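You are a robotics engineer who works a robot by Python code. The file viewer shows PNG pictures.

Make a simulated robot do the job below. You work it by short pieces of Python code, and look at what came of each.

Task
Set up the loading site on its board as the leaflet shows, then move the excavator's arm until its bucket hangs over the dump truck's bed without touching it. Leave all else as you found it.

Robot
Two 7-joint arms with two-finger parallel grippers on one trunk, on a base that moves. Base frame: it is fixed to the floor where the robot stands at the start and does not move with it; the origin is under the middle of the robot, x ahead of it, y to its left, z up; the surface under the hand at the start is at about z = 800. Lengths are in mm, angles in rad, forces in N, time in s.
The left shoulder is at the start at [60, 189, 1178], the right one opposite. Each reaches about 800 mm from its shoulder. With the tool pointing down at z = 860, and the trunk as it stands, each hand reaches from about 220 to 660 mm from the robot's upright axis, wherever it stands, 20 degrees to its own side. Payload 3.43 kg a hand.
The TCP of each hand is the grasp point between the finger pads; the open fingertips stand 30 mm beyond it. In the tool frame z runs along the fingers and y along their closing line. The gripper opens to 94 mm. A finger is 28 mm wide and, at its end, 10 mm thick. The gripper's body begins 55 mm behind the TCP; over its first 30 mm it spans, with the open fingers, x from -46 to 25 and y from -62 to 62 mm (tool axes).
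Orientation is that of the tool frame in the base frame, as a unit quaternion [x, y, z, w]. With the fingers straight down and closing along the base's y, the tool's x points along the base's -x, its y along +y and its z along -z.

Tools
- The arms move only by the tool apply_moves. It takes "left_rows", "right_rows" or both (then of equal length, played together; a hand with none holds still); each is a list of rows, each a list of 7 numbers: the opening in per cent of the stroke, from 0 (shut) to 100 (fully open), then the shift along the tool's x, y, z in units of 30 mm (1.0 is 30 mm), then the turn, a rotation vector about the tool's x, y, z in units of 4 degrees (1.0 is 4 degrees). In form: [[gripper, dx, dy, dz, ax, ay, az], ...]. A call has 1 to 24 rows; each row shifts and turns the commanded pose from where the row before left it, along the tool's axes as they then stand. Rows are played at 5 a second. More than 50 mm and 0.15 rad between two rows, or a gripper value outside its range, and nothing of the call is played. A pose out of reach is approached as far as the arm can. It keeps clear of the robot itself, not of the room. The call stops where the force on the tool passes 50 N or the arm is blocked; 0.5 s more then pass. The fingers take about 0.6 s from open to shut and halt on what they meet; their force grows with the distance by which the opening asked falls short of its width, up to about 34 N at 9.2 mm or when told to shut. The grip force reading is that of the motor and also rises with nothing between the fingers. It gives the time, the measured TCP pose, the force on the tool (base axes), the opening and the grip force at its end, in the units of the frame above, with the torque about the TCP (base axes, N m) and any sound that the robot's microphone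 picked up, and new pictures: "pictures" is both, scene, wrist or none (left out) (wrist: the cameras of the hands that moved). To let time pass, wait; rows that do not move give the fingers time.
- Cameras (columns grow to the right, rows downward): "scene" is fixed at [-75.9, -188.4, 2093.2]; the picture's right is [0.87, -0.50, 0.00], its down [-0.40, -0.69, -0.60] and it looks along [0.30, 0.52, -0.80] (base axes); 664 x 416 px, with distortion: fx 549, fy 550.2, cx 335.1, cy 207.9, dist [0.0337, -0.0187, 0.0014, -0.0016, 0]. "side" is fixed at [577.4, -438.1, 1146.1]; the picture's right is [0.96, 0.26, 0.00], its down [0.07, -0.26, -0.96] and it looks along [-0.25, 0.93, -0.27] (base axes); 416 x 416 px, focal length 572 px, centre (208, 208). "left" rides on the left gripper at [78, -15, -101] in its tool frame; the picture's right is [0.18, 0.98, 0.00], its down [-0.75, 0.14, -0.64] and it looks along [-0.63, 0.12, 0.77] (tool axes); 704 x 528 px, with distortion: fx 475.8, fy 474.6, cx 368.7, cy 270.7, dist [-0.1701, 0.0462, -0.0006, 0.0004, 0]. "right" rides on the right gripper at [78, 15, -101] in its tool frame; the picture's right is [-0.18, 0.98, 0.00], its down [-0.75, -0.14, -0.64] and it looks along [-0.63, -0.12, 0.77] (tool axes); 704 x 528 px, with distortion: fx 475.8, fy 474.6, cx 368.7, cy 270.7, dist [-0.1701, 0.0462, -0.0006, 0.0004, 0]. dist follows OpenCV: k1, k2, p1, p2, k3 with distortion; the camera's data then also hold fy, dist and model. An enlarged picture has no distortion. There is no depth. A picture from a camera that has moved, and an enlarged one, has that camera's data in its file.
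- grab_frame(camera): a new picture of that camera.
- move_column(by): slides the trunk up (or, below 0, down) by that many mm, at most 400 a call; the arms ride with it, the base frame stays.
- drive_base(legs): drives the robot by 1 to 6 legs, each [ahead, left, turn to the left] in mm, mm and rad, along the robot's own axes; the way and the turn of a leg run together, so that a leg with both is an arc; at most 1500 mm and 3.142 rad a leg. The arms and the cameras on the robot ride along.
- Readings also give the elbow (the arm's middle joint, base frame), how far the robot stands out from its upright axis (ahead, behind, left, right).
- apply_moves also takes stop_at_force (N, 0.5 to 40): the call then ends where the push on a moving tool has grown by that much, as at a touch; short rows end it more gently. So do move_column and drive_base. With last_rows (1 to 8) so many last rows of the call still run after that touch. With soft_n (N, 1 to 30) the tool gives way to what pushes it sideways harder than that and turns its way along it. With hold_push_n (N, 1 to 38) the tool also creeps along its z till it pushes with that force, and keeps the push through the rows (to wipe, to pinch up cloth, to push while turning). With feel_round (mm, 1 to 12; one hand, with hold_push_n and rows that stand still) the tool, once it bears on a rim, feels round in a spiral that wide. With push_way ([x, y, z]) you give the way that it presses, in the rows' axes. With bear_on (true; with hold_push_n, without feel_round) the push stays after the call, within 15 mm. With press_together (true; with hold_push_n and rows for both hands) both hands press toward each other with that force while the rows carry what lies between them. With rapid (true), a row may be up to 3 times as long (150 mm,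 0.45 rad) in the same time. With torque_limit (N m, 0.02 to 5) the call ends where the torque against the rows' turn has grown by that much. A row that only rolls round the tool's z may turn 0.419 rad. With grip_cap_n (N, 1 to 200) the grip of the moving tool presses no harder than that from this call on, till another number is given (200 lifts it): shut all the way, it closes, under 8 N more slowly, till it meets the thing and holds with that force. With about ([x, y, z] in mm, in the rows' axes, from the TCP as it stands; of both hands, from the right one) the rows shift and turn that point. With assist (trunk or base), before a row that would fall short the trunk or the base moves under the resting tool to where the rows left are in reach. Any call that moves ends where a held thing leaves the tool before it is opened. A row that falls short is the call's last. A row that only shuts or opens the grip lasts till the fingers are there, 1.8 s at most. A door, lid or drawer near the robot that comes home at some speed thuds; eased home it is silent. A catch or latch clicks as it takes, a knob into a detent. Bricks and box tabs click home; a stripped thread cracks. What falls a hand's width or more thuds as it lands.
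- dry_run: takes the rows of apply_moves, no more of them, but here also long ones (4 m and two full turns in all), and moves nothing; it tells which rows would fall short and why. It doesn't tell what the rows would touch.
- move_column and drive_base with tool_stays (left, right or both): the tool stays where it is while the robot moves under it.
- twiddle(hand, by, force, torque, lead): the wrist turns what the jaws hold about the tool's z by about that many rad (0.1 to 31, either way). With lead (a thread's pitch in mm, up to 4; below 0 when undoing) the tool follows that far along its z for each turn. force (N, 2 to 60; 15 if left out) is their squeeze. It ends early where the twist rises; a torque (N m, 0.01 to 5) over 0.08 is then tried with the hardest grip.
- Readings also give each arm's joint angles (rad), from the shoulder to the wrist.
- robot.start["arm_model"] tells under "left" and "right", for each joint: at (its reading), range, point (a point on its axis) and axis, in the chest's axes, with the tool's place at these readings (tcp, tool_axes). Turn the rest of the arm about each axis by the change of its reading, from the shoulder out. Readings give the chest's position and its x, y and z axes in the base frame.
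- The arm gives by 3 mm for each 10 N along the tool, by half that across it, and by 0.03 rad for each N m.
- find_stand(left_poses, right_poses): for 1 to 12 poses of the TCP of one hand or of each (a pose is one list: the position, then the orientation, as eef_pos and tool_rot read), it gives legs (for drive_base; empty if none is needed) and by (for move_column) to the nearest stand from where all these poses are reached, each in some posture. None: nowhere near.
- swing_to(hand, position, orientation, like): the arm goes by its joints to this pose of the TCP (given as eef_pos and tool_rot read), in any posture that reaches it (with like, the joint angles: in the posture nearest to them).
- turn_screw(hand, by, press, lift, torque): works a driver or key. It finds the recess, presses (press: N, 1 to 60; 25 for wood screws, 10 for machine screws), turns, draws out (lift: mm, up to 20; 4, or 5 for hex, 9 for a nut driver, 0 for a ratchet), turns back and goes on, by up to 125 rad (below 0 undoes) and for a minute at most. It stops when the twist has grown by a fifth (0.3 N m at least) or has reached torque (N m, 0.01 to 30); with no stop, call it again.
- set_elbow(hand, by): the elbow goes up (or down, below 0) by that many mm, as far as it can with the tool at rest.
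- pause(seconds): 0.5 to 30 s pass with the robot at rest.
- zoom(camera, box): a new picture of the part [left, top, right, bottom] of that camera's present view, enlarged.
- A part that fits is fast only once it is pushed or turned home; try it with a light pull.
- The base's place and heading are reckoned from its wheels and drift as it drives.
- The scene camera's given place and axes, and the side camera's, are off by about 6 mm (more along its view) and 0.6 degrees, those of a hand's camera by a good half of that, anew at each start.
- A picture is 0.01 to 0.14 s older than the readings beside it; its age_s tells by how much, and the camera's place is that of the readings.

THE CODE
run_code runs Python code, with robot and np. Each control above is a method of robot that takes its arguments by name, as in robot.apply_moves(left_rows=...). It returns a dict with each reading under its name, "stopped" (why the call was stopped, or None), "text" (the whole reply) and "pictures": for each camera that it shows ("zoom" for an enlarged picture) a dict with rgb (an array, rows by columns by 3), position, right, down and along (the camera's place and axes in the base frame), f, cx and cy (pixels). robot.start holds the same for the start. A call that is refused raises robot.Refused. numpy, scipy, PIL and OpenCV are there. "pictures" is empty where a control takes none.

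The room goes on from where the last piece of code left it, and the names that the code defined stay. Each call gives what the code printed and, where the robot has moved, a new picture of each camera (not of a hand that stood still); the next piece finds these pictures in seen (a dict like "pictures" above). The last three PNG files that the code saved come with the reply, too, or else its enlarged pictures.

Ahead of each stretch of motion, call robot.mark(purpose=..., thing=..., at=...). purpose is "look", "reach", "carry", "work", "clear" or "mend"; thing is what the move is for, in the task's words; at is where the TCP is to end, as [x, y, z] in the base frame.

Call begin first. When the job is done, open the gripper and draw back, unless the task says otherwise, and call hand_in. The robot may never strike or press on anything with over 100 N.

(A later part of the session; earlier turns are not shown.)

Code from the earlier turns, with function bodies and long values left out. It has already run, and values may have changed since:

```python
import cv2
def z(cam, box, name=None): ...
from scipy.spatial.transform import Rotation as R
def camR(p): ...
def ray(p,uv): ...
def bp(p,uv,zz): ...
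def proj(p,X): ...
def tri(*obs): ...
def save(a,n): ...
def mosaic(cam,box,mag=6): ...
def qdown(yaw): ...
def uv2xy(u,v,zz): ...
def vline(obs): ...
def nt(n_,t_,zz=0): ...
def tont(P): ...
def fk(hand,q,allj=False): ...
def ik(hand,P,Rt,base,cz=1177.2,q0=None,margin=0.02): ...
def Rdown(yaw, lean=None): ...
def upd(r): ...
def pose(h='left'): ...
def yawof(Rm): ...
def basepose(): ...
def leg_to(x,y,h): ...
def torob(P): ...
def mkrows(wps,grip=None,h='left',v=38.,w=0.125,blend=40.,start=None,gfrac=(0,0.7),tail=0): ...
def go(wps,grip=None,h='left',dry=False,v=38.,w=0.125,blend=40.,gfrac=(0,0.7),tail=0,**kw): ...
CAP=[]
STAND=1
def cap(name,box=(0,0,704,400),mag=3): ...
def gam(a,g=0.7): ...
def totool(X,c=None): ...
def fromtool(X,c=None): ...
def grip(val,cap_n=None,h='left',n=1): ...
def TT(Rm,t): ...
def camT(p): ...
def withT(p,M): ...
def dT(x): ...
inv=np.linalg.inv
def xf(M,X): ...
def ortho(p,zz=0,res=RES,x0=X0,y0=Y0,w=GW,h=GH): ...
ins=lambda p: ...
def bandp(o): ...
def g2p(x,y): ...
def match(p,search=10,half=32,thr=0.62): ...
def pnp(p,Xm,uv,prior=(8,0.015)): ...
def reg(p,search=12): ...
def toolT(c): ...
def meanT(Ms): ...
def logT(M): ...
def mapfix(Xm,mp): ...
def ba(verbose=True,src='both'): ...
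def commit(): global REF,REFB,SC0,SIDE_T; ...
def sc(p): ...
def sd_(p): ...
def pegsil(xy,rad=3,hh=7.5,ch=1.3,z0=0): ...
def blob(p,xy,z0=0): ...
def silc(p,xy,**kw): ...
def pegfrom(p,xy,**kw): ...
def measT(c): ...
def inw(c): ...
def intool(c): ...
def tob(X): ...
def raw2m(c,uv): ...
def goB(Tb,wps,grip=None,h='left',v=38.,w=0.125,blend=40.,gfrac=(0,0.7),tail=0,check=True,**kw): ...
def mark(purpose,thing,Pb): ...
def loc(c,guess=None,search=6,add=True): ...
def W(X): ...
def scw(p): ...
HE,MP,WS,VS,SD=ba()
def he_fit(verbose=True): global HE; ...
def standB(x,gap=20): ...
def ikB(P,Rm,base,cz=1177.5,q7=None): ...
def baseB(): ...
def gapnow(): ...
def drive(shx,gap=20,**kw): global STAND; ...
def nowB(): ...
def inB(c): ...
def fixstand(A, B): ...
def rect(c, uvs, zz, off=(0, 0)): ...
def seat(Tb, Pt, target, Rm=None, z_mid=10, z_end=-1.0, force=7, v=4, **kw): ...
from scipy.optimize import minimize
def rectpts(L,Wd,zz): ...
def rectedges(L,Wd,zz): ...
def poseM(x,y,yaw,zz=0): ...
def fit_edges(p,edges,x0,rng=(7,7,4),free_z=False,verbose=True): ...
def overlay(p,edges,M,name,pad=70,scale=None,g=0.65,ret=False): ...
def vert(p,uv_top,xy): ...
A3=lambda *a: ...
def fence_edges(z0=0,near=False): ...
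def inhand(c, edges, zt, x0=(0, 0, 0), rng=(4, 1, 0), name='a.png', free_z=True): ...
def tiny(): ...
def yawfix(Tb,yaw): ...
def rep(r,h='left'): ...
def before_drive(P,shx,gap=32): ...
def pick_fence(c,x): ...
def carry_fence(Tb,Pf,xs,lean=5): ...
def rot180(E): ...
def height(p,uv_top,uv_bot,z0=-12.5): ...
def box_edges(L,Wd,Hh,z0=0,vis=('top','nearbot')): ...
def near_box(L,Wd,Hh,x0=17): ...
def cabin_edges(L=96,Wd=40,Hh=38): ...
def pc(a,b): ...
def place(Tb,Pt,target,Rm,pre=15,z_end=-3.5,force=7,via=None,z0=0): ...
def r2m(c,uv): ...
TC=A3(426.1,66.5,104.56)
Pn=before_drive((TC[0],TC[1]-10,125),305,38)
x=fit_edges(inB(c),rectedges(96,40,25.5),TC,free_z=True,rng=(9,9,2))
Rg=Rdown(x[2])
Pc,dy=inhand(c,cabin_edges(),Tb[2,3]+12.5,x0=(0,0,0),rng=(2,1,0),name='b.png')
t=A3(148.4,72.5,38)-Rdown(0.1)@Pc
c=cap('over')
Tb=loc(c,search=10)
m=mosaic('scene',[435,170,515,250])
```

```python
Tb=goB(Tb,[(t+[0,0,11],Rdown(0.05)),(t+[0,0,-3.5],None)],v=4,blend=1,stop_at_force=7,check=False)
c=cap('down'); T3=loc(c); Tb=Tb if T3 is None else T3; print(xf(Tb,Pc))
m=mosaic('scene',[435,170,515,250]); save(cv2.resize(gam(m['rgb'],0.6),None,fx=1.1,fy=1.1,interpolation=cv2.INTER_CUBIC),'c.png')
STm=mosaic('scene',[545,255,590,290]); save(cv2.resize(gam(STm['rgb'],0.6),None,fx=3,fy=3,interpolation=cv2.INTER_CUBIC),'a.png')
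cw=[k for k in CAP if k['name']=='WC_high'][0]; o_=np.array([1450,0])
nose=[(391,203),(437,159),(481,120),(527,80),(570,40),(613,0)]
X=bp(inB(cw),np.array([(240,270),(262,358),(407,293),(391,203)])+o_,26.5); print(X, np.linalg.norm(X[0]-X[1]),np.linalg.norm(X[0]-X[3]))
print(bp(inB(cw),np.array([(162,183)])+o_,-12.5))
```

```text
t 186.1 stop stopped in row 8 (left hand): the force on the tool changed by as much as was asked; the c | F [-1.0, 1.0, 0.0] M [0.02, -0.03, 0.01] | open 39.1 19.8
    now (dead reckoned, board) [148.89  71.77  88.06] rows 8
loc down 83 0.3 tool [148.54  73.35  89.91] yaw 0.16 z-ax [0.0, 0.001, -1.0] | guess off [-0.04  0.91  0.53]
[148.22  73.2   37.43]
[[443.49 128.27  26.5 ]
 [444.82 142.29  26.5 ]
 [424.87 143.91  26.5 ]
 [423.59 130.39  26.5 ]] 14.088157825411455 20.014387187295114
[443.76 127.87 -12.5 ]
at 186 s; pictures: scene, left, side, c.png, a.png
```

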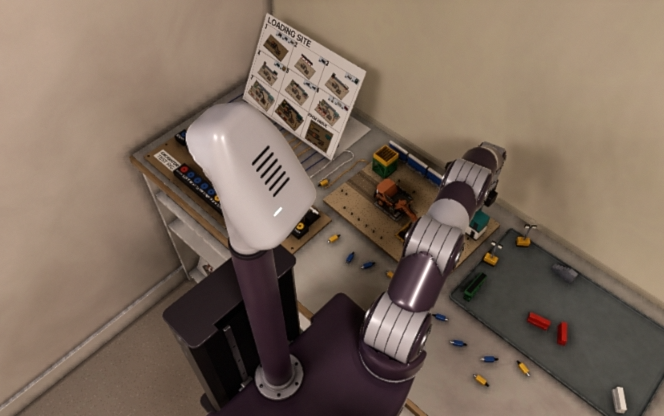

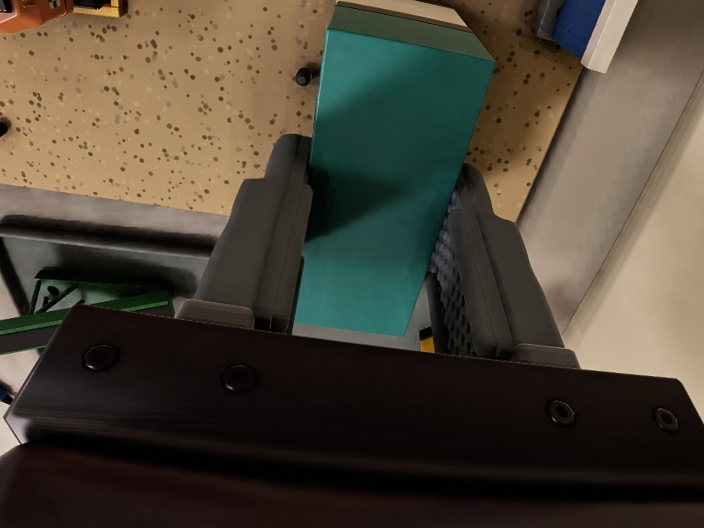

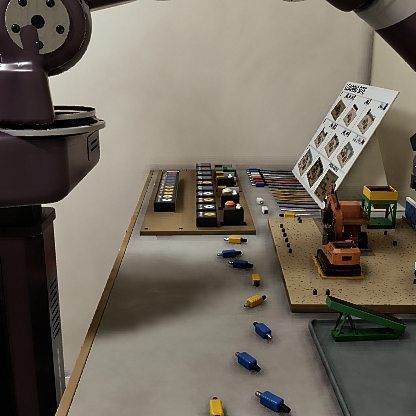

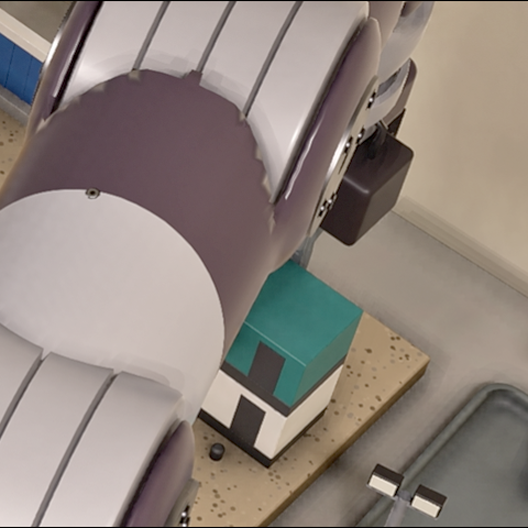

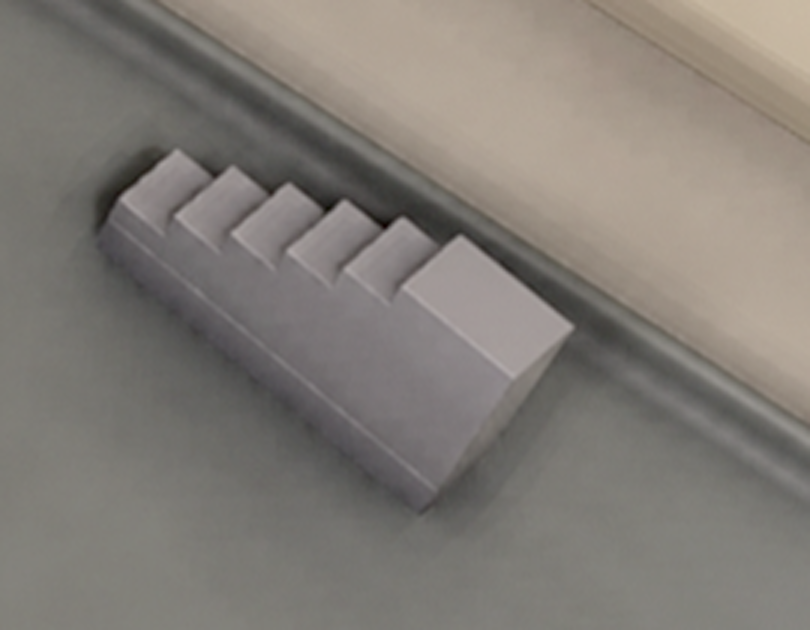

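```python
s_=sc(STm)
for zz in [25.5,26.5]:
    X=bp(s_,np.array([(403,289),(461,234),(574,327),(512,378)])/3,zz); print(X.round(1).tolist())
print('bottom',bp(s_,np.array([(98,243),(422,514)])/3,-12.5))
B=bp(s_,np.array([(98,243),(422,514)])/3,-12.5); d=(B[1]-B[0]); print(np.linalg.norm(d),np.degrees(np.arctan2(d[1],d[0])))
def onplane(p,uv,P0,n):
    v=np.atleast_2d(ray(p,uv)); o=np.array(p['position']); return o+v*(((P0-o)@n)/(v@n))[:,None]
d/=np.linalg.norm(d); n_=A3(-d[1],d[0],0)
Y=onplane(s_,np.array([(120,200),(175,216),(233,234),(287,252),(345,270),(403,289),(512,378),(390,302),(334,284)])/3,B[1],n_); print(np.c_[(Y-B[1])@d,Y[:,2]+12.5].round(1).tolist())
X=bp(inB(cw),np.array([(240,270),(391,203)])+o_,26); d2=X[1]-X[0]; d2/=np.linalg.norm(d2); 
Y=onplane(inB(cw),np.array(nose[:5]+[(376,189),(421,148),(467,108),(162,183)])+o_,X[0],A3(-d2[1],d2[0],0)); print(np.c_[(Y-X[0])@d2,Y[:,2]+12.5].round(1).tolist())
```

```text
[[428.4, 132.3, 25.5], [429.3, 146.5, 25.5], [449.2, 144.5, 25.5], [447.4, 130.5, 25.5]]
[[428.5, 131.5, 26.5], [429.4, 145.8, 26.5], [449.3, 143.7, 26.5], [447.5, 129.8, 26.5]]
bottom [[388.9  135.23 -12.5 ]
 [447.94 129.36 -12.5 ]]
59.331668014852866 -5.679750359346193
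[[-59.8, 11.9], [-51.9, 17.6], [-43.6, 23.3], [-35.8, 28.4], [-27.7, 34.0], [-19.5, 39.3], [-0.4, 39.5], [-20.0, 34.9], [-27.9, 29.6]]
[[20.1, 38.5], [28.5, 31.9], [36.5, 26.3], [44.9, 20.6], [53.2, 14.3], [20.3, 32.7], [28.5, 26.6], [36.9, 20.8], [-0.2, -1.5]]
at 186 s; pictures: none, as the robot has not moved
```

```python
mark('clear','teal cabin',(160,65,135))
r=grip(56)
SP=A3(418.5,140.4,-5.7)
def stair_tool(S,zz): 
    return xf(poseM(S[0],S[1],S[2]),[16,-10.6,zz]),Rdown(S[2]+90,(S[2]+90,6))
Pg,Rg=stair_tool(SP,82)
mark('reach','stairs',stair_tool(SP,46)[0])
Tb=goB(Tb,[(Tb[:3,3]+[2,-3,42],Tb[:3,:3]),((290,84,132),Rdown(40,(90,3))),(Pg+[-8,-10,22],Rg),(Pg,Rg)],grip=44,gfrac=(0.4,0.9),v=38,w=0.14,blend=25)
c=cap('ST_pre')
HS=[12.3,17.6,23,28.3,33.7,39]
def stair_edges(z0=0):
    E=rectedges(20,14,39+z0); E=[(a+[20,0,0],b+[20,0,0]) for a,b in E]
    for i,h in enumerate(HS[:5]):
        x0=-30+8*i; E+=[(A3(x0,-7,h+z0),A3(x0,7,h+z0)),(A3(x0,-7,h+z0),A3(x0+8,-7,h+z0))]
    E.append((A3(-30,-7,z0),A3(30,-7,z0)))
    return E
x=fit_edges(inB(c),stair_edges(-12.5),SP,free_z=True,rng=(4,4,2)); overlay(inB(c),stair_edges(-12.5),poseM(*x),'a.png',pad=60)
```

```text
t 187.0 stop - | F [-0.4, 0.2, -0.4] M [-0.02, 0.04, -0.01] | open 53.2 0.0
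t 191.2 stop - | F [-0.2, 0.3, 0.3] M [-0.01, 0.01, -0.02] | open 41.7 0.1
    now (dead reckoned, board) [434.21 129.01  81.78] rows 15
fit [418.26 138.88  -4.82   1.11] score 1.29 moved [-0.24 -1.52  0.88]
at 191 s; pictures: scene, left, side, a.png
```

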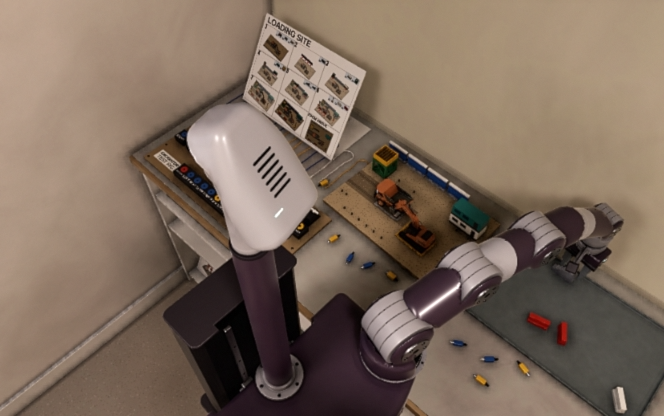

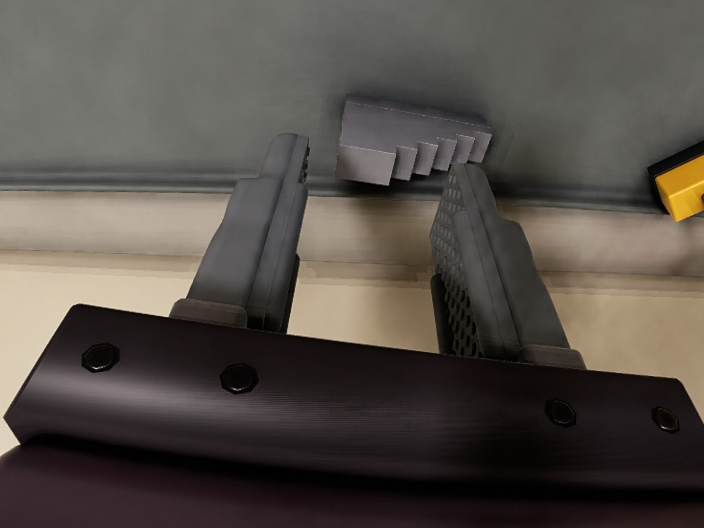

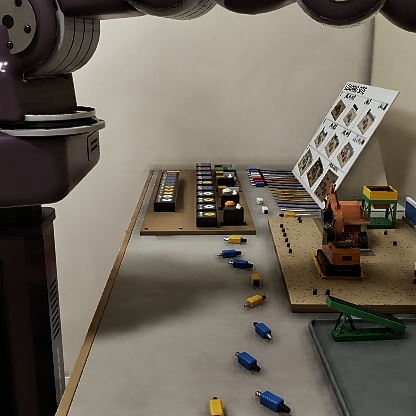

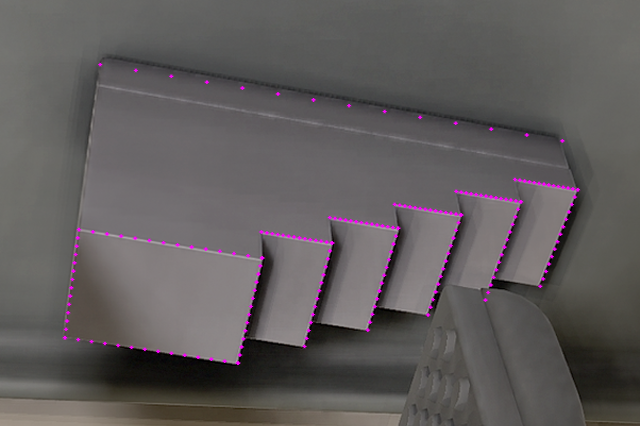

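```python
Tb=inv(WS[STAND])@measT(c)
P1,Rg=stair_tool(x,62); P2,_=stair_tool(x,46.6)
Tb=goB(Tb,[(P1,Rg),(P2,None)],grip=39,v=5,blend=3,stop_at_force=3)
c=cap('ST_at'); 
def part_in_tool(c,edges,M0,dof='xyzt',name='a.png'):
    # refine a part's pose in the tool frame (M0: part -> tool); shifts and a turn about the part's z
    p=withT(c,inv(M0)@HE); x=fit_edges(p,edges,(0,0,0),rng=(2,2,0),free_z='z' in dof,verbose=True)
    if name: overlay(p,edges,poseM(*x),name,pad=130)
    return M0@poseM(*x)
Tm=inv(WS[STAND])@measT(c); M0=inv(Tm)@poseM(x[0],x[1],x[2],-12.5+x[3])
SE=[e for e in stair_edges()[:-1] if e[0][0]>-1 or e[0][0]<-15]
Ms=part_in_tool(c,SE,M0); print('tip centre in part frame',xf(inv(Ms),[0,0,30]))
```

```text
t 193.6 stop stopped in row 9 (left hand): the force on the tool changed by as much as was asked; the c | F [0.8, -0.8, 0.6] M [0.05, -0.02, 0.02] | open 37.1 0.3
    now (dead reckoned, board) [431.16 126.48  50.92] rows 9
fit [ 0.3  -1.61  0.24  0.56] score 1.11 moved [ 0.3  -1.61  0.24]
tip centre in part frame [13.87 -6.59 31.56]
at 194 s; pictures: scene, left, side, a.png
```

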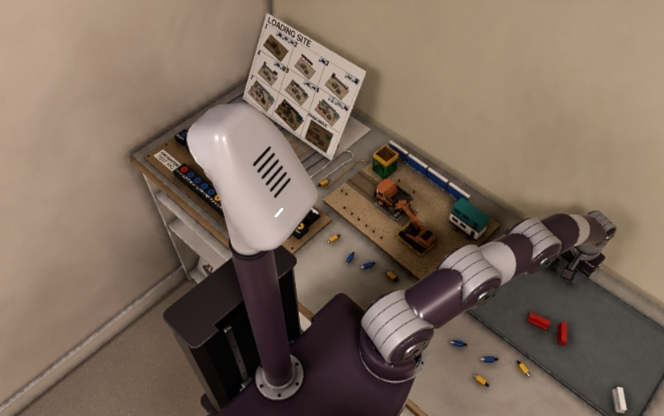

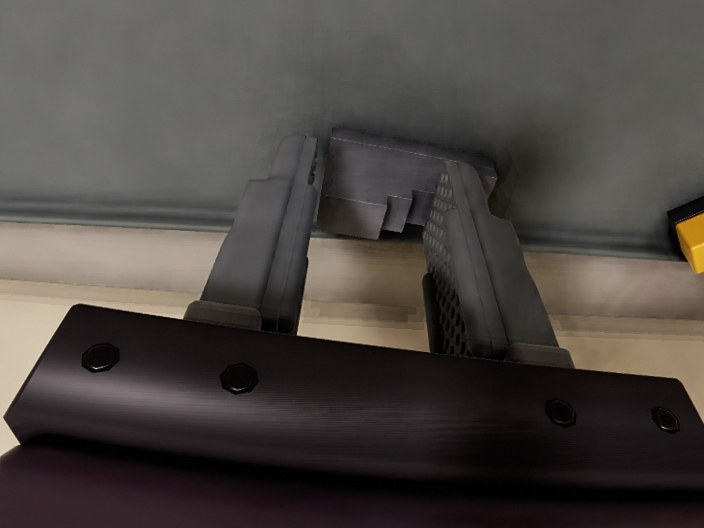

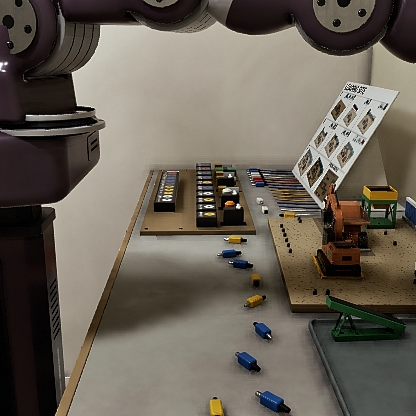

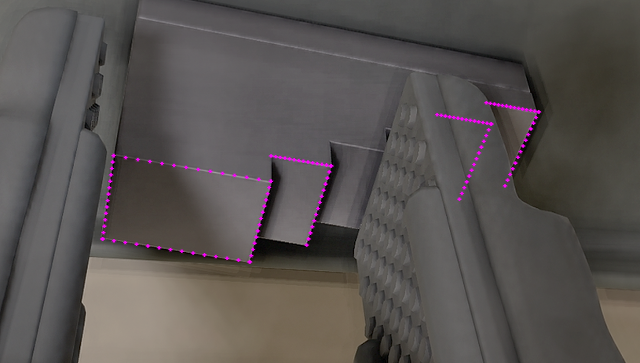

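```python
m=mosaic('scene',[548,255,588,290]); im=cv2.resize(gam(m['rgb'],0.5),None,fx=3.5,fy=3.5,interpolation=cv2.INTER_CUBIC); save(im,'a.png')
p=z('left',[370,140,500,260]); save(gam(p['rgb'],0.45),'b.png')
pt=withT(p,HE)
print('tip corners projected',proj(pt,[[14,18.55,30],[-14,18.55,30]]))
```

```text
tip corners projected [[388.18  93.92]
 [286.85 417.42]]
at 194 s; pictures: a.png, b.png
```

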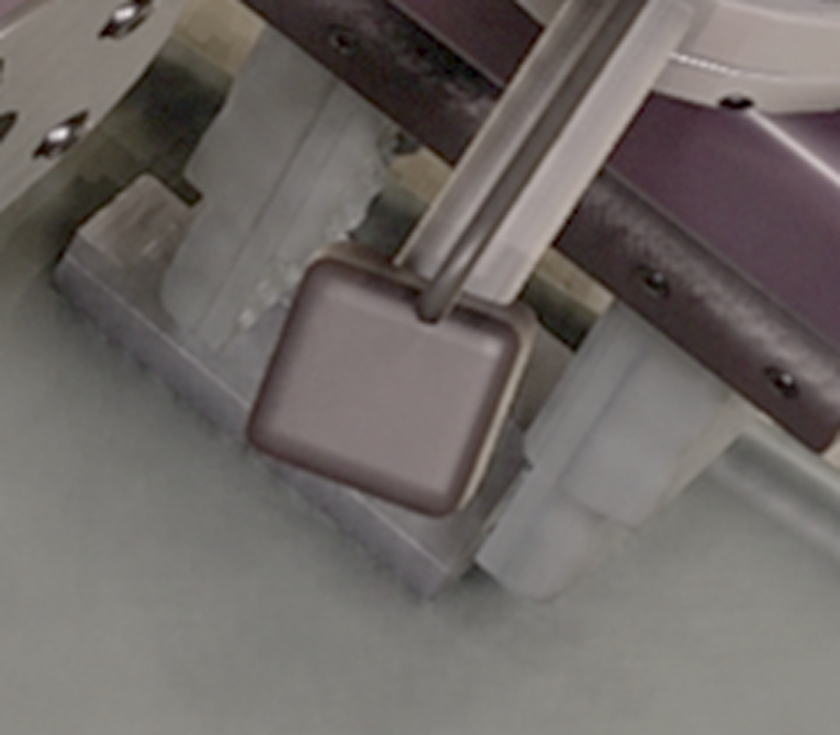

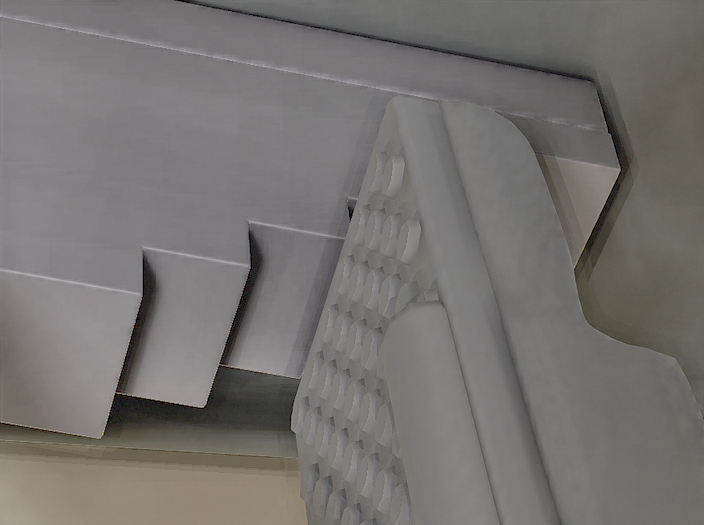

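```python
Tb=goB(Tm,[(Tm[:3,3]+[1.5,-0.3,-3.3],None)],v=1.2,stop_at_force=5,check=False)
c=cap('ST_at2'); Tm=inv(WS[STAND])@measT(c)
Ms=part_in_tool(c,SE[:6]+SE[-2:],Ms@poseM(-1,0,0,2)); print('tip centre in part frame',xf(inv(Ms),[0,0,30]),Tm[:3,3])
```

```text
t 195.1 stop - | F [-0.8, 1.6, 4.4] M [0.15, 0.03, 0.01] | open 36.9 0.6
    now (dead reckoned, board) [434.48 126.55  51.15] rows 6
fit [ 0.24 -0.09  0.04 -1.29] score 1.18 moved [ 0.24 -0.09  0.04]
tip centre in part frame [14.62 -6.5  30.85] [433.85 126.86  50.94]
at 195 s; pictures: scene, side, a.png
```

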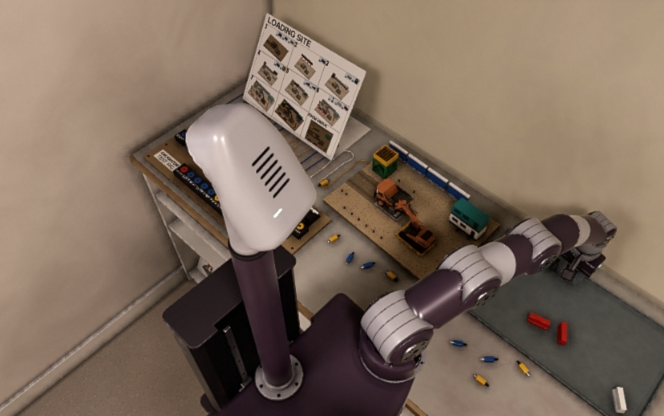

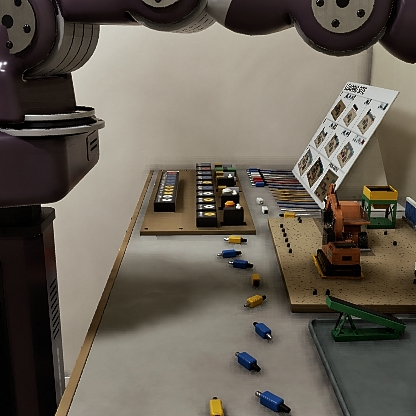

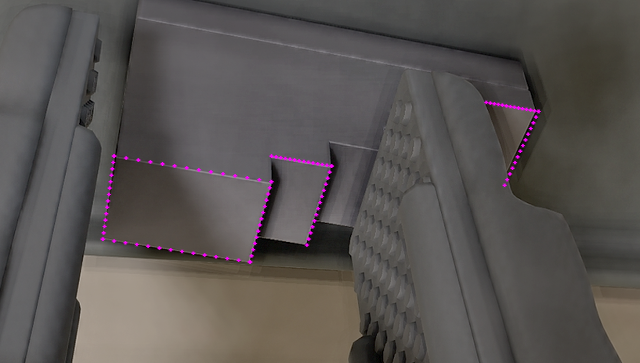

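```python
Tb=goB(Tm,[(Tm[:3,3]+[0,0,2.6],None)],v=3,check=False)
r=grip(0,12)
c=cap('ST_grip'); Tm=inv(WS[STAND])@measT(c)
Ms=part_in_tool(c,SE[:6]+SE[-2:],Ms@poseM(-1.2,0,0,0)); print('tip centre in part frame',xf(inv(Ms),[0,0,30]),Tm[:3,3])
p=z('left',[300,110,500,260]); save(gam(p['rgb'],0.45),'b.png')
```

```text
t 195.9 stop - | F [-0.5, 0.5, 0.3] M [0.02, 0.01, -0.02] | open 37.0 0.7
    now (dead reckoned, board) [433.21 125.17  50.45] rows 2
t 201.1 stop - | F [-0.5, 0.2, 1.7] M [0.12, 0.03, -0.02] | open 30.8 10.7
fit [ 1.34  1.92  2.56 -3.12] score 0.96 moved [1.34 1.92 2.56]
tip centre in part frame [14.09 -9.06 33.97] [433.55 125.52  52.29]
at 212 s; pictures: scene, left, side, a.png, b.png
```

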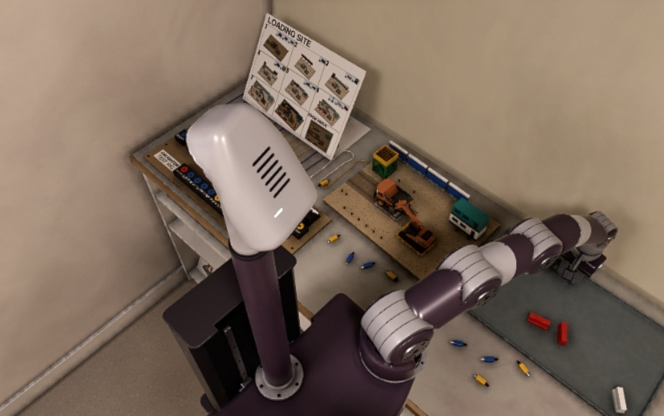

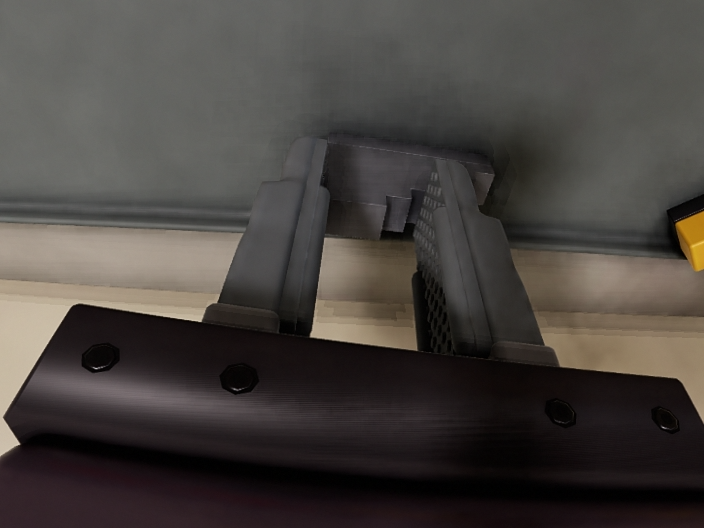

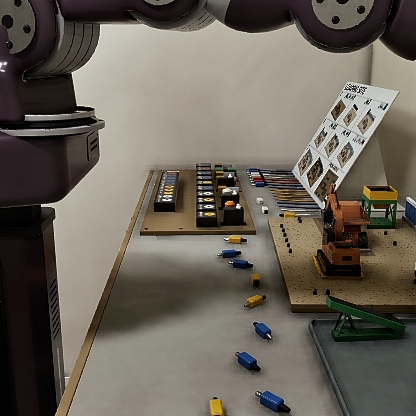

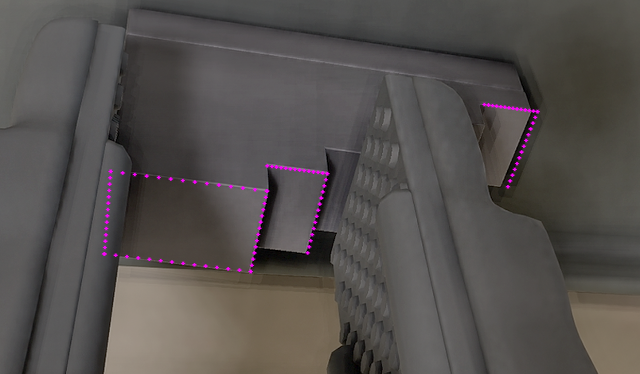

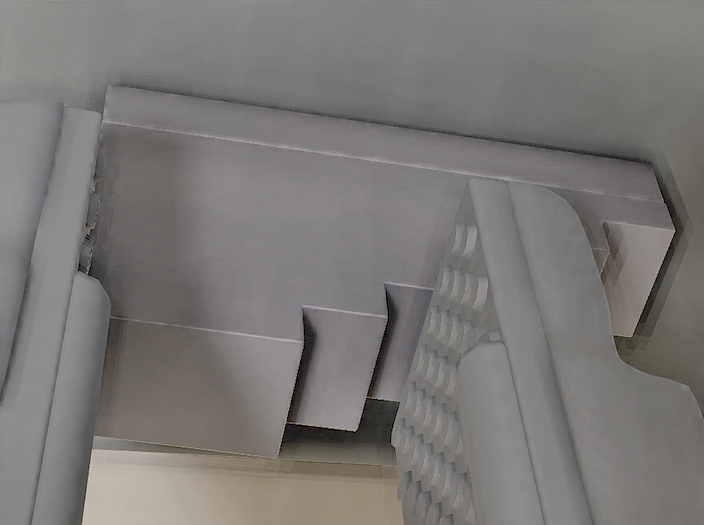

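```python
mark('mend','stairs',(418,128,21))
r=grip(77)
c=cap('ST_open'); Tm=inv(WS[STAND])@measT(c)
S2=fit_edges(inB(c),stair_edges(-12.5)[:-1],x[:3],free_z=True,rng=(3,3,4)); overlay(inB(c),stair_edges(-12.5),poseM(*S2),'a.png',pad=60); print(Tm[:3,3],Tm[:3,2],yawof(Tm[:3,:3]))
```

```text
t 213.0 stop - | F [0.5, 0.5, -0.1] M [-0.02, 0.02, 0.02] | open 72.8 0.1
fit [420.38 139.06  -2.79   1.69] score 1.43 moved [2.12 0.18 2.04]
[433.5  126.36  50.67] [ 0.01  0.11 -0.99] 85.27634963844015
at 213 s; pictures: scene, left, side, a.png
```

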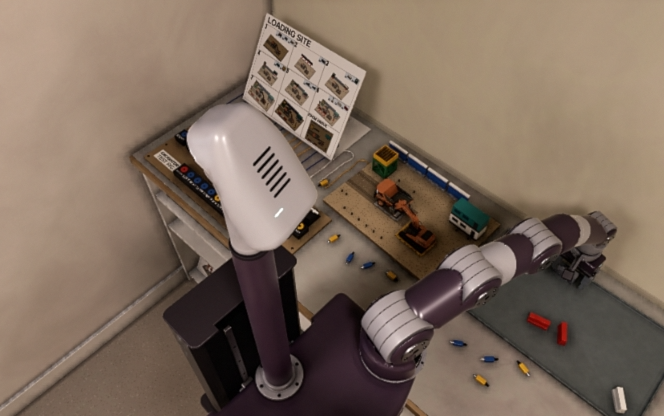

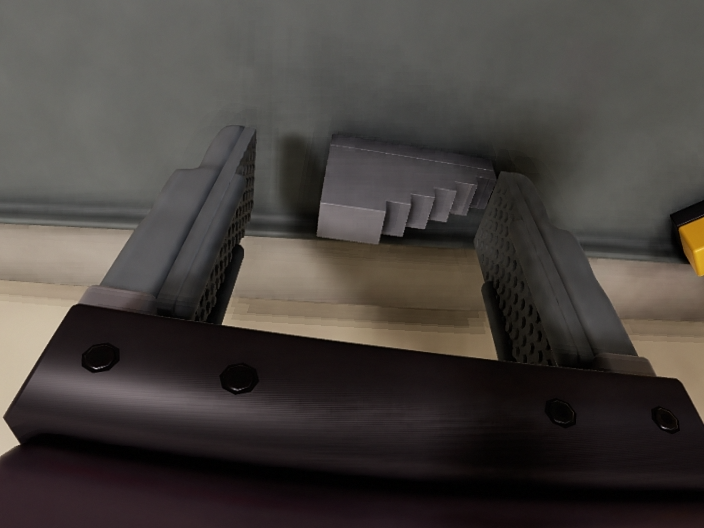

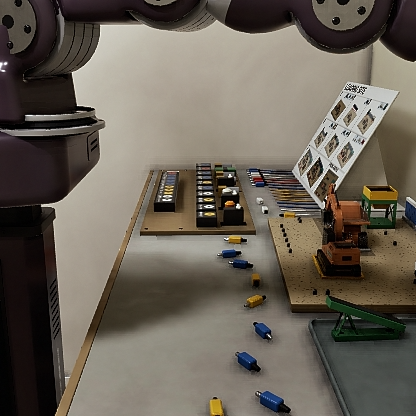

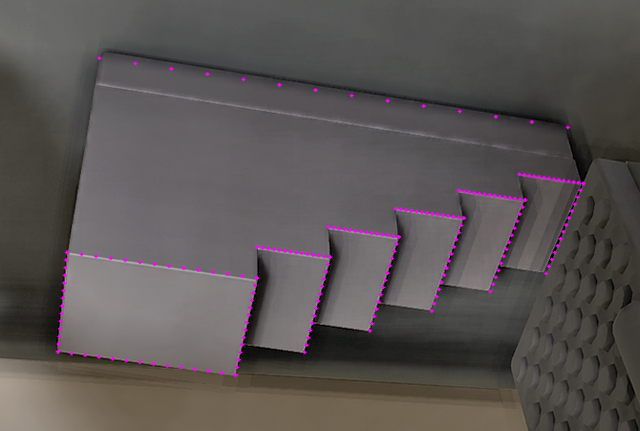

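```python
Mp=poseM(*S2[:3]); Rg=Rdown(S2[2]+90,(S2[2]+90,6))
Tb=goB(Tm,[(xf(Mp,[0.5,-10.6,45]),Rg),(xf(Mp,[0.8,-10.6,21.8]),None)],v=6,blend=5,stop_at_force=5)
c=cap('ST_at3'); Tm=inv(WS[STAND])@measT(c)
Ms=part_in_tool(c,stair_edges()[:-1],inv(Tm)@poseM(*S2[:3],-12.5+S2[3])); print('tip centre in part frame',xf(inv(Ms),[0,0,30]),Tm[:3,3])
```

```text
t 215.1 stop - | F [-0.3, 0.9, -0.2] M [0.02, 0.01, 0.0] | open 72.8 0.0
    now (dead reckoned, board) [422.89 127.8   22.58] rows 9
fit [ 1.93 -0.35  0.3  -0.62] score 1.22 moved [ 1.93 -0.35  0.3 ]
tip centre in part frame [ 0.92 -7.78  3.15] [422.66 127.74  21.57]
at 215 s; pictures: scene, left, side, a.png
```

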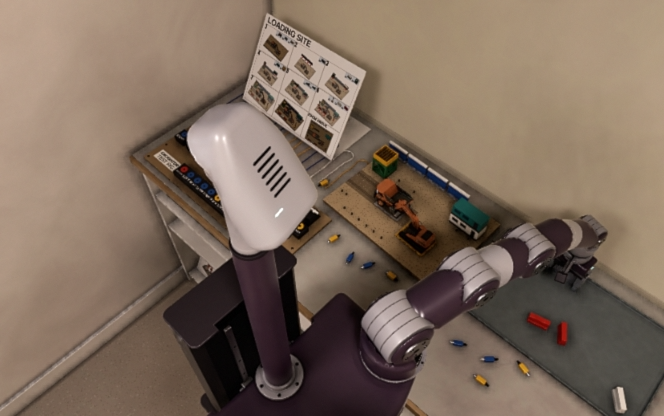

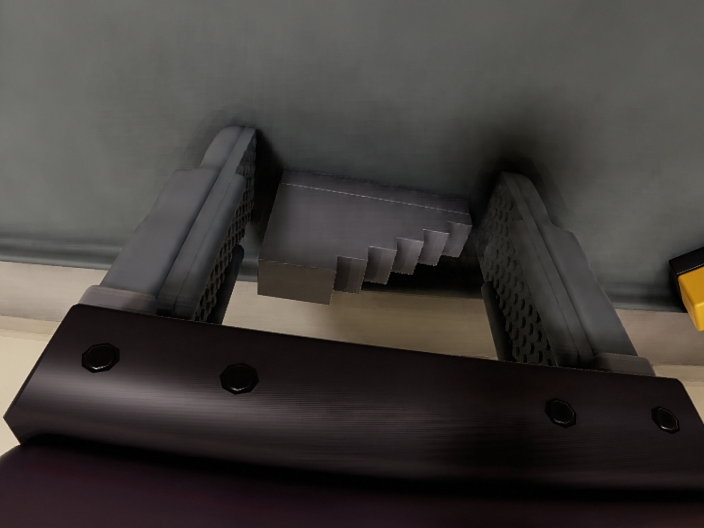

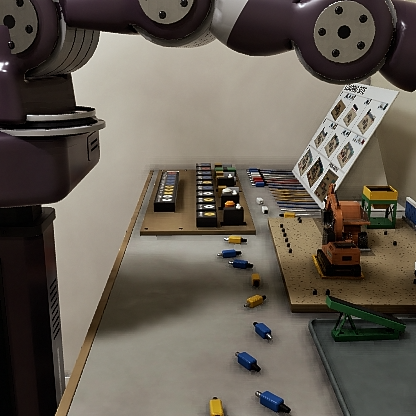

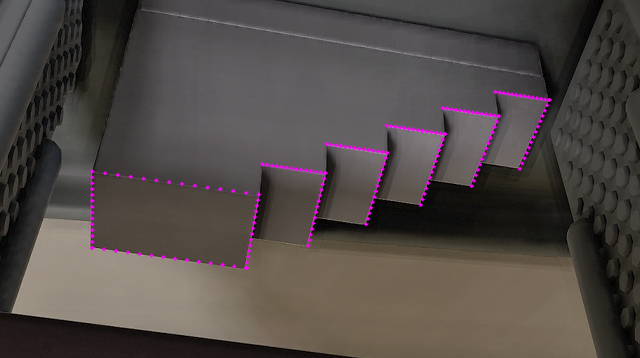

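```python
def fit6(p,edges,M0,sig=(3.0,1.4),prior=(4,6),name='a.png',pad=90):
    im=np.sqrt(p['rgb'].astype(np.float32)); Pts=[];Tg=[]
    for a,b in edges:
        n=max(6,int(np.linalg.norm(b-a)/1.2))
        for s in np.linspace(0.08,0.92,n): Pts.append(a+(b-a)*s); Tg.append((b-a)/np.linalg.norm(b-a))
    Pts=np.array(Pts);Tg=np.array(Tg); ctr=Pts.mean(0)
    def Mof(x): return M0@TT(np.eye(3),ctr)@TT(R.from_rotvec(x[3:],degrees=True).as_matrix(),x[:3])@TT(np.eye(3),-ctr)
    def cost(x,G):
        M=Mof(x); uv=proj(p,xf(M,Pts)); t=proj(p,xf(M,Pts+Tg))-uv; t/=np.linalg.norm(t,axis=1)[:,None]
        mx=uv[:,0].astype(np.float32)[None]; my=uv[:,1].astype(np.float32)[None]
        gx=cv2.remap(G[0],mx,my,cv2.INTER_LINEAR)[0]; gy=cv2.remap(G[1],mx,my,cv2.INTER_LINEAR)[0]
        return -np.mean(np.sqrt(np.linalg.norm(gx*-t[:,1:2]+gy*t[:,0:1],axis=1)))*(1-0.01*(np.sum((x[:3]/prior[0])**2)+np.sum((x[3:]/prior[1])**2)))
    rs=np.random.RandomState(0); Gs=[]
    for s in sig:
        g=cv2.GaussianBlur(im,(0,0),s); Gs.append((cv2.Sobel(g,cv2.CV_32F,1,0)*s/8,cv2.Sobel(g,cv2.CV_32F,0,1)*s/8))
    res=[]
    for k in range(14):
        x=np.zeros(6) if k==0 else rs.randn(6)*np.r_[[prior[0]/3]*3,[prior[1]/3]*3]
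        for G in Gs: x=minimize(cost,x,args=(G,),method='Nelder-Mead',options=dict(initial_simplex=np.vstack([x,x+np.diag([.6,.6,.6,1.2,1.2,1.2])]),xatol=0.03,fatol=1e-4,maxfev=500)).x
        res.append((cost(x,Gs[-1]),tuple(x)))
    res.sort(); x=np.array(res[0][1]); print('fit6',x,round(-res[0][0],2),'next',np.array(res[1][1]),round(-res[1][0],2))
    if name: overlay(p,edges,Mof(x),name,pad=pad)
    return Mof(x)
r=grip(0,10)
mark('carry','stairs',(156,32,34))
Tb=goB(Tm,[(Tm[:3,3]+[0,-2,28],None)],v=14,check=False)
c=cap('ST_lift'); Tm=inv(WS[STAND])@measT(c)
SE2=stair_edges()[:-1]+[(A3(-30,-7,6.3),A3(30,-7,6.3)),(A3(-30,-7,-1.2),A3(30,-7,-1.2))]
Ms2=fit6(intool(c),SE2,Ms,pad=140)
print('part in board',R.from_matrix((Tm@Ms2)[:3,:3]).as_euler('xyz',degrees=True),'tip in part',xf(inv(Ms2),[0,0,30]))
```

```text
t 216.9 stop - | F [-0.3, 0.5, 1.8] M [0.05, -0.01, 0.01] | open 62.0 9.4
t 218.2 stop - | F [0.3, -0.3, -1.0] M [-0.01, 0.0, -0.02] | open 62.0 9.1
    now (dead reckoned, board) [422.08 125.06  48.27] rows 5
fit6 [ 0.21  0.52  0.58 -0.72 -0.38 -1.3 ] 1.08 next [ 0.21  0.51  0.59 -0.73 -0.36 -1.29] 1.08
part in board [-0.64 -0.48 -3.43] tip in part [ 0.72 -8.1   2.52]
at 218 s; pictures: scene, left, side, a.png
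```

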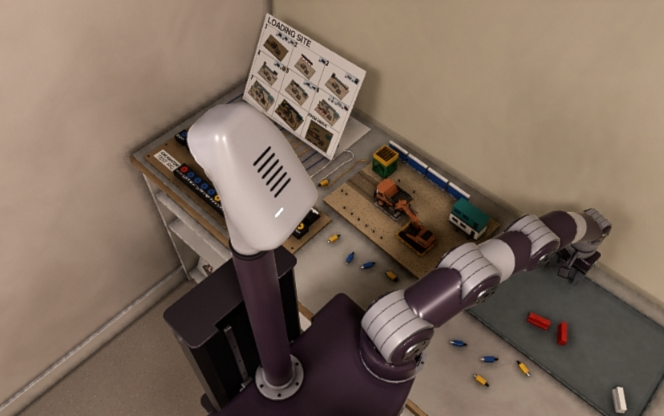

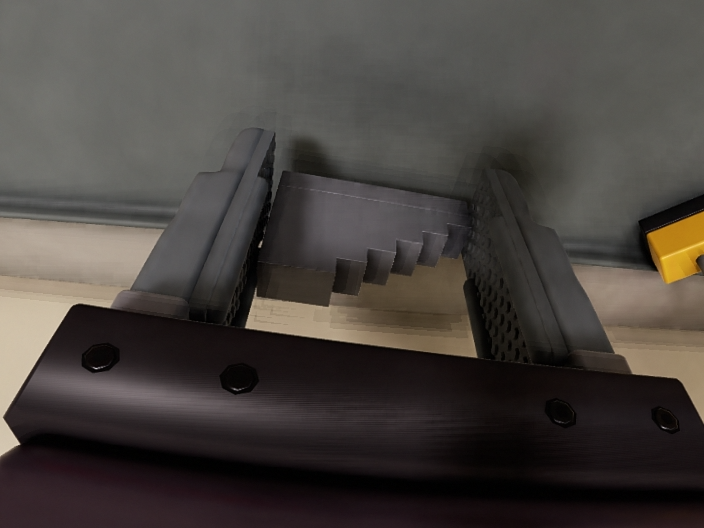

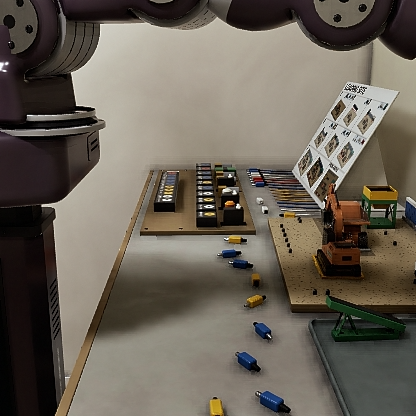

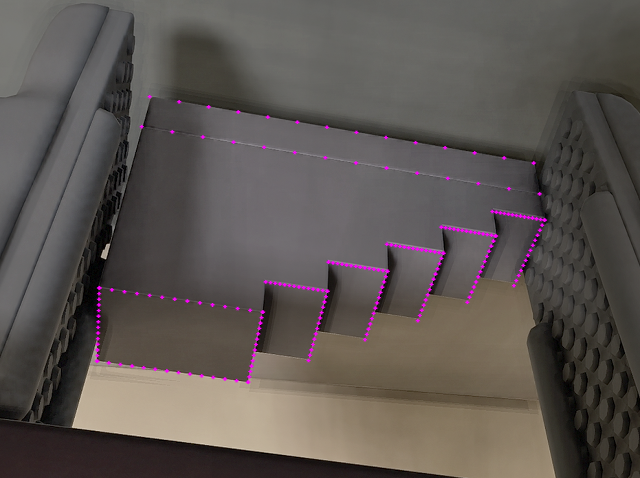

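```python
Ms2=Ms2@poseM(0,0,0,-1.2)     # origin now at the underside
SE3=[(a+[0,0,1.2],b+[0,0,1.2]) for a,b in SE2]
tgt=pc('sta','stb'); print(tgt)
def toolfor(Mpart_in_tool,x,y,yaw,zz): return poseM(x,y,yaw,zz)@inv(Mpart_in_tool)
G=toolfor(Ms2,tgt[0],tgt[1]-5,0.1,17); print(G[:3,3],G[:3,2],yawof(G[:3,:3]))
Tb=goB(Tm,[((405,90,118),Tm[:3,:3]),((270,35,128),G[:3,:3]),(G[:3,3]+[6,-8,68],G[:3,:3]),(G[:3,3],G[:3,:3])],v=32,blend=28)
c=cap('over'); Tb=loc(c,search=8)
Ms3=fit6(intool(c),SE3,Ms2,pad=140); Mb=Tb@Ms3; print('part',Mb[:3,3],R.from_matrix(Mb[:3,:3]).as_euler('xyz',degrees=True))
```

```text
[156.3   42.55]
[157.22  26.02  50.52] [-0.01  0.11 -0.99] 90.6791070042375
t 222.3 stop - | F [-0.6, 0.1, -1.0] M [0.0, 0.0, -0.01] | open 62.0 9.2
    now (dead reckoned, board) [157.55  25.6   50.92] rows 15
loc over 99 0.38 tool [158.02  26.57  50.73] yaw 90.64 z-ax [-0.007, 0.118, -0.993] | guess off [0.32 0.08 0.61]
fit6 [ 0.02 -0.13  0.06  0.06 -0.04  0.38] 1.19 next [ 0.   -0.06 -0.02  0.03 -0.    0.44] 1.19
part [157.09  38.1   17.31] [ 0.25 -0.    0.45]
at 222 s; pictures: scene, left, side, a.png
```

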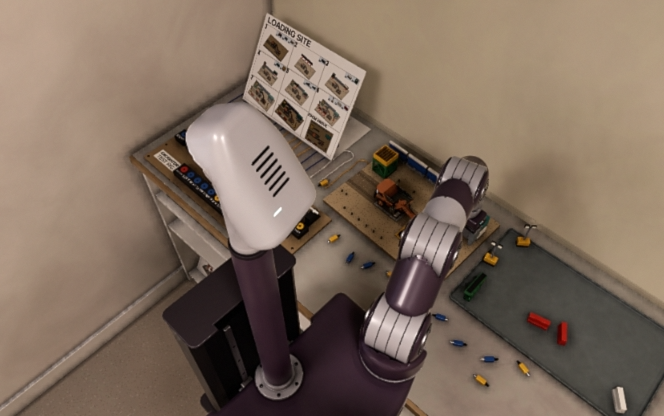

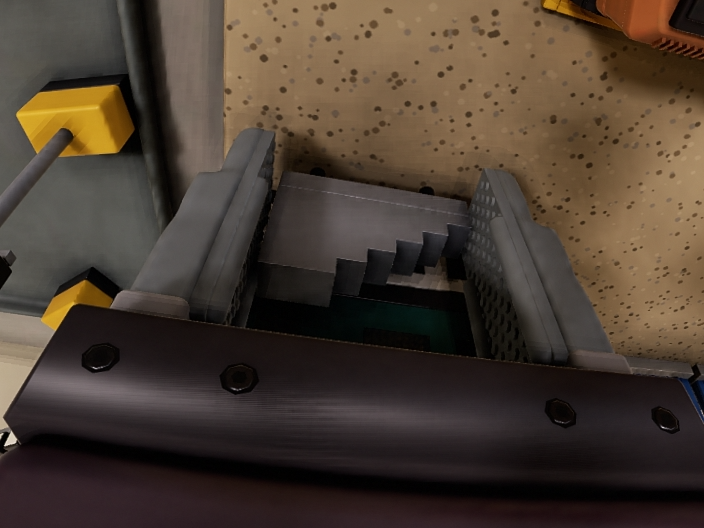

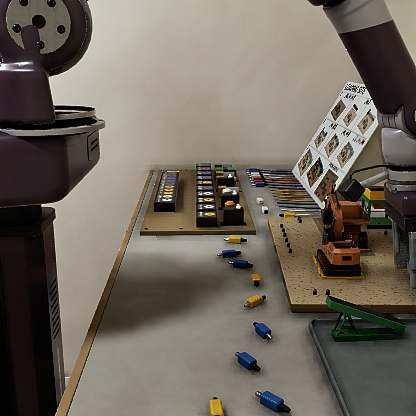

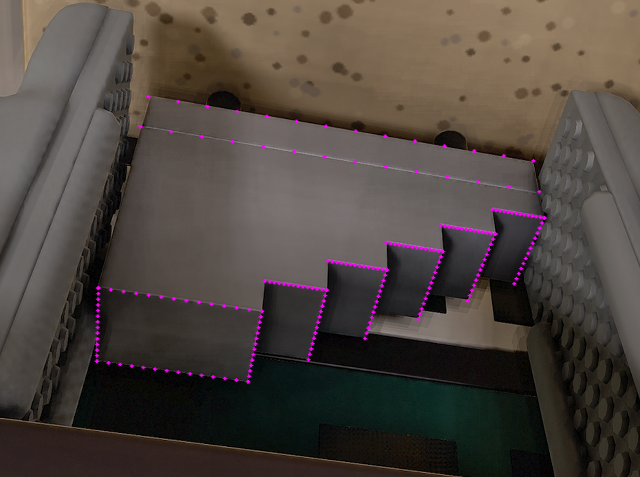

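```python
Ms=meanT([Ms2,Ms3]); G=toolfor(Ms,tgt[0],tgt[1]-0.1,0.1,0)
Tb=goB(Tb,[(G[:3,3]+[0,0,14],G[:3,:3]),(G[:3,3]+[0,0,9],None),(G[:3,3]+[0,0,-2.5],None)],v=3.5,blend=1.5,stop_at_force=5,check=False)
c=cap('down'); T3=loc(c); Tb=Tb if T3 is None else T3
Ms3=fit6(intool(c),SE3,Ms,pad=140); Mb=Tb@Ms3; print('part',Mb[:3,3],R.from_matrix(Mb[:3,:3]).as_euler('xyz',degrees=True))
CVm=mosaic('side',[315,285,416,350]); save(cv2.resize(gam(CVm['rgb'],0.55),None,fx=1.5,fy=1.5,interpolation=cv2.INTER_CUBIC),'b.png')
CVs=mosaic('scene',[452,265,497,308]); save(cv2.resize(gam(CVs['rgb'],0.5),None,fx=2.5,fy=2.5,interpolation=cv2.INTER_CUBIC),'c.png')
```

```text
t 224.9 stop stopped in row 9 (left hand): the force on the tool changed by as much as was asked; the c | F [0.2, -0.6, 0.3] M [0.0, 0.02, 0.01] | open 61.4 8.6
    now (dead reckoned, board) [156.79  32.42  34.06] rows 9
loc down 71 0.49 tool [157.16  32.06  33.62] yaw 90.6 z-ax [-0.008, 0.119, -0.993] | guess off [0.44 0.2  0.16]
fit6 [ 0.07 -0.6   0.59 -1.14 -0.67 -0.61] 1.07 next [ 0.06 -0.56  0.54 -1.15 -0.66 -0.58] 1.07
part [156.53  42.7    0.7 ] [-0.86 -0.6  -0.37]
at 225 s; pictures: scene, left, side, a.png, b.png, c.png
```

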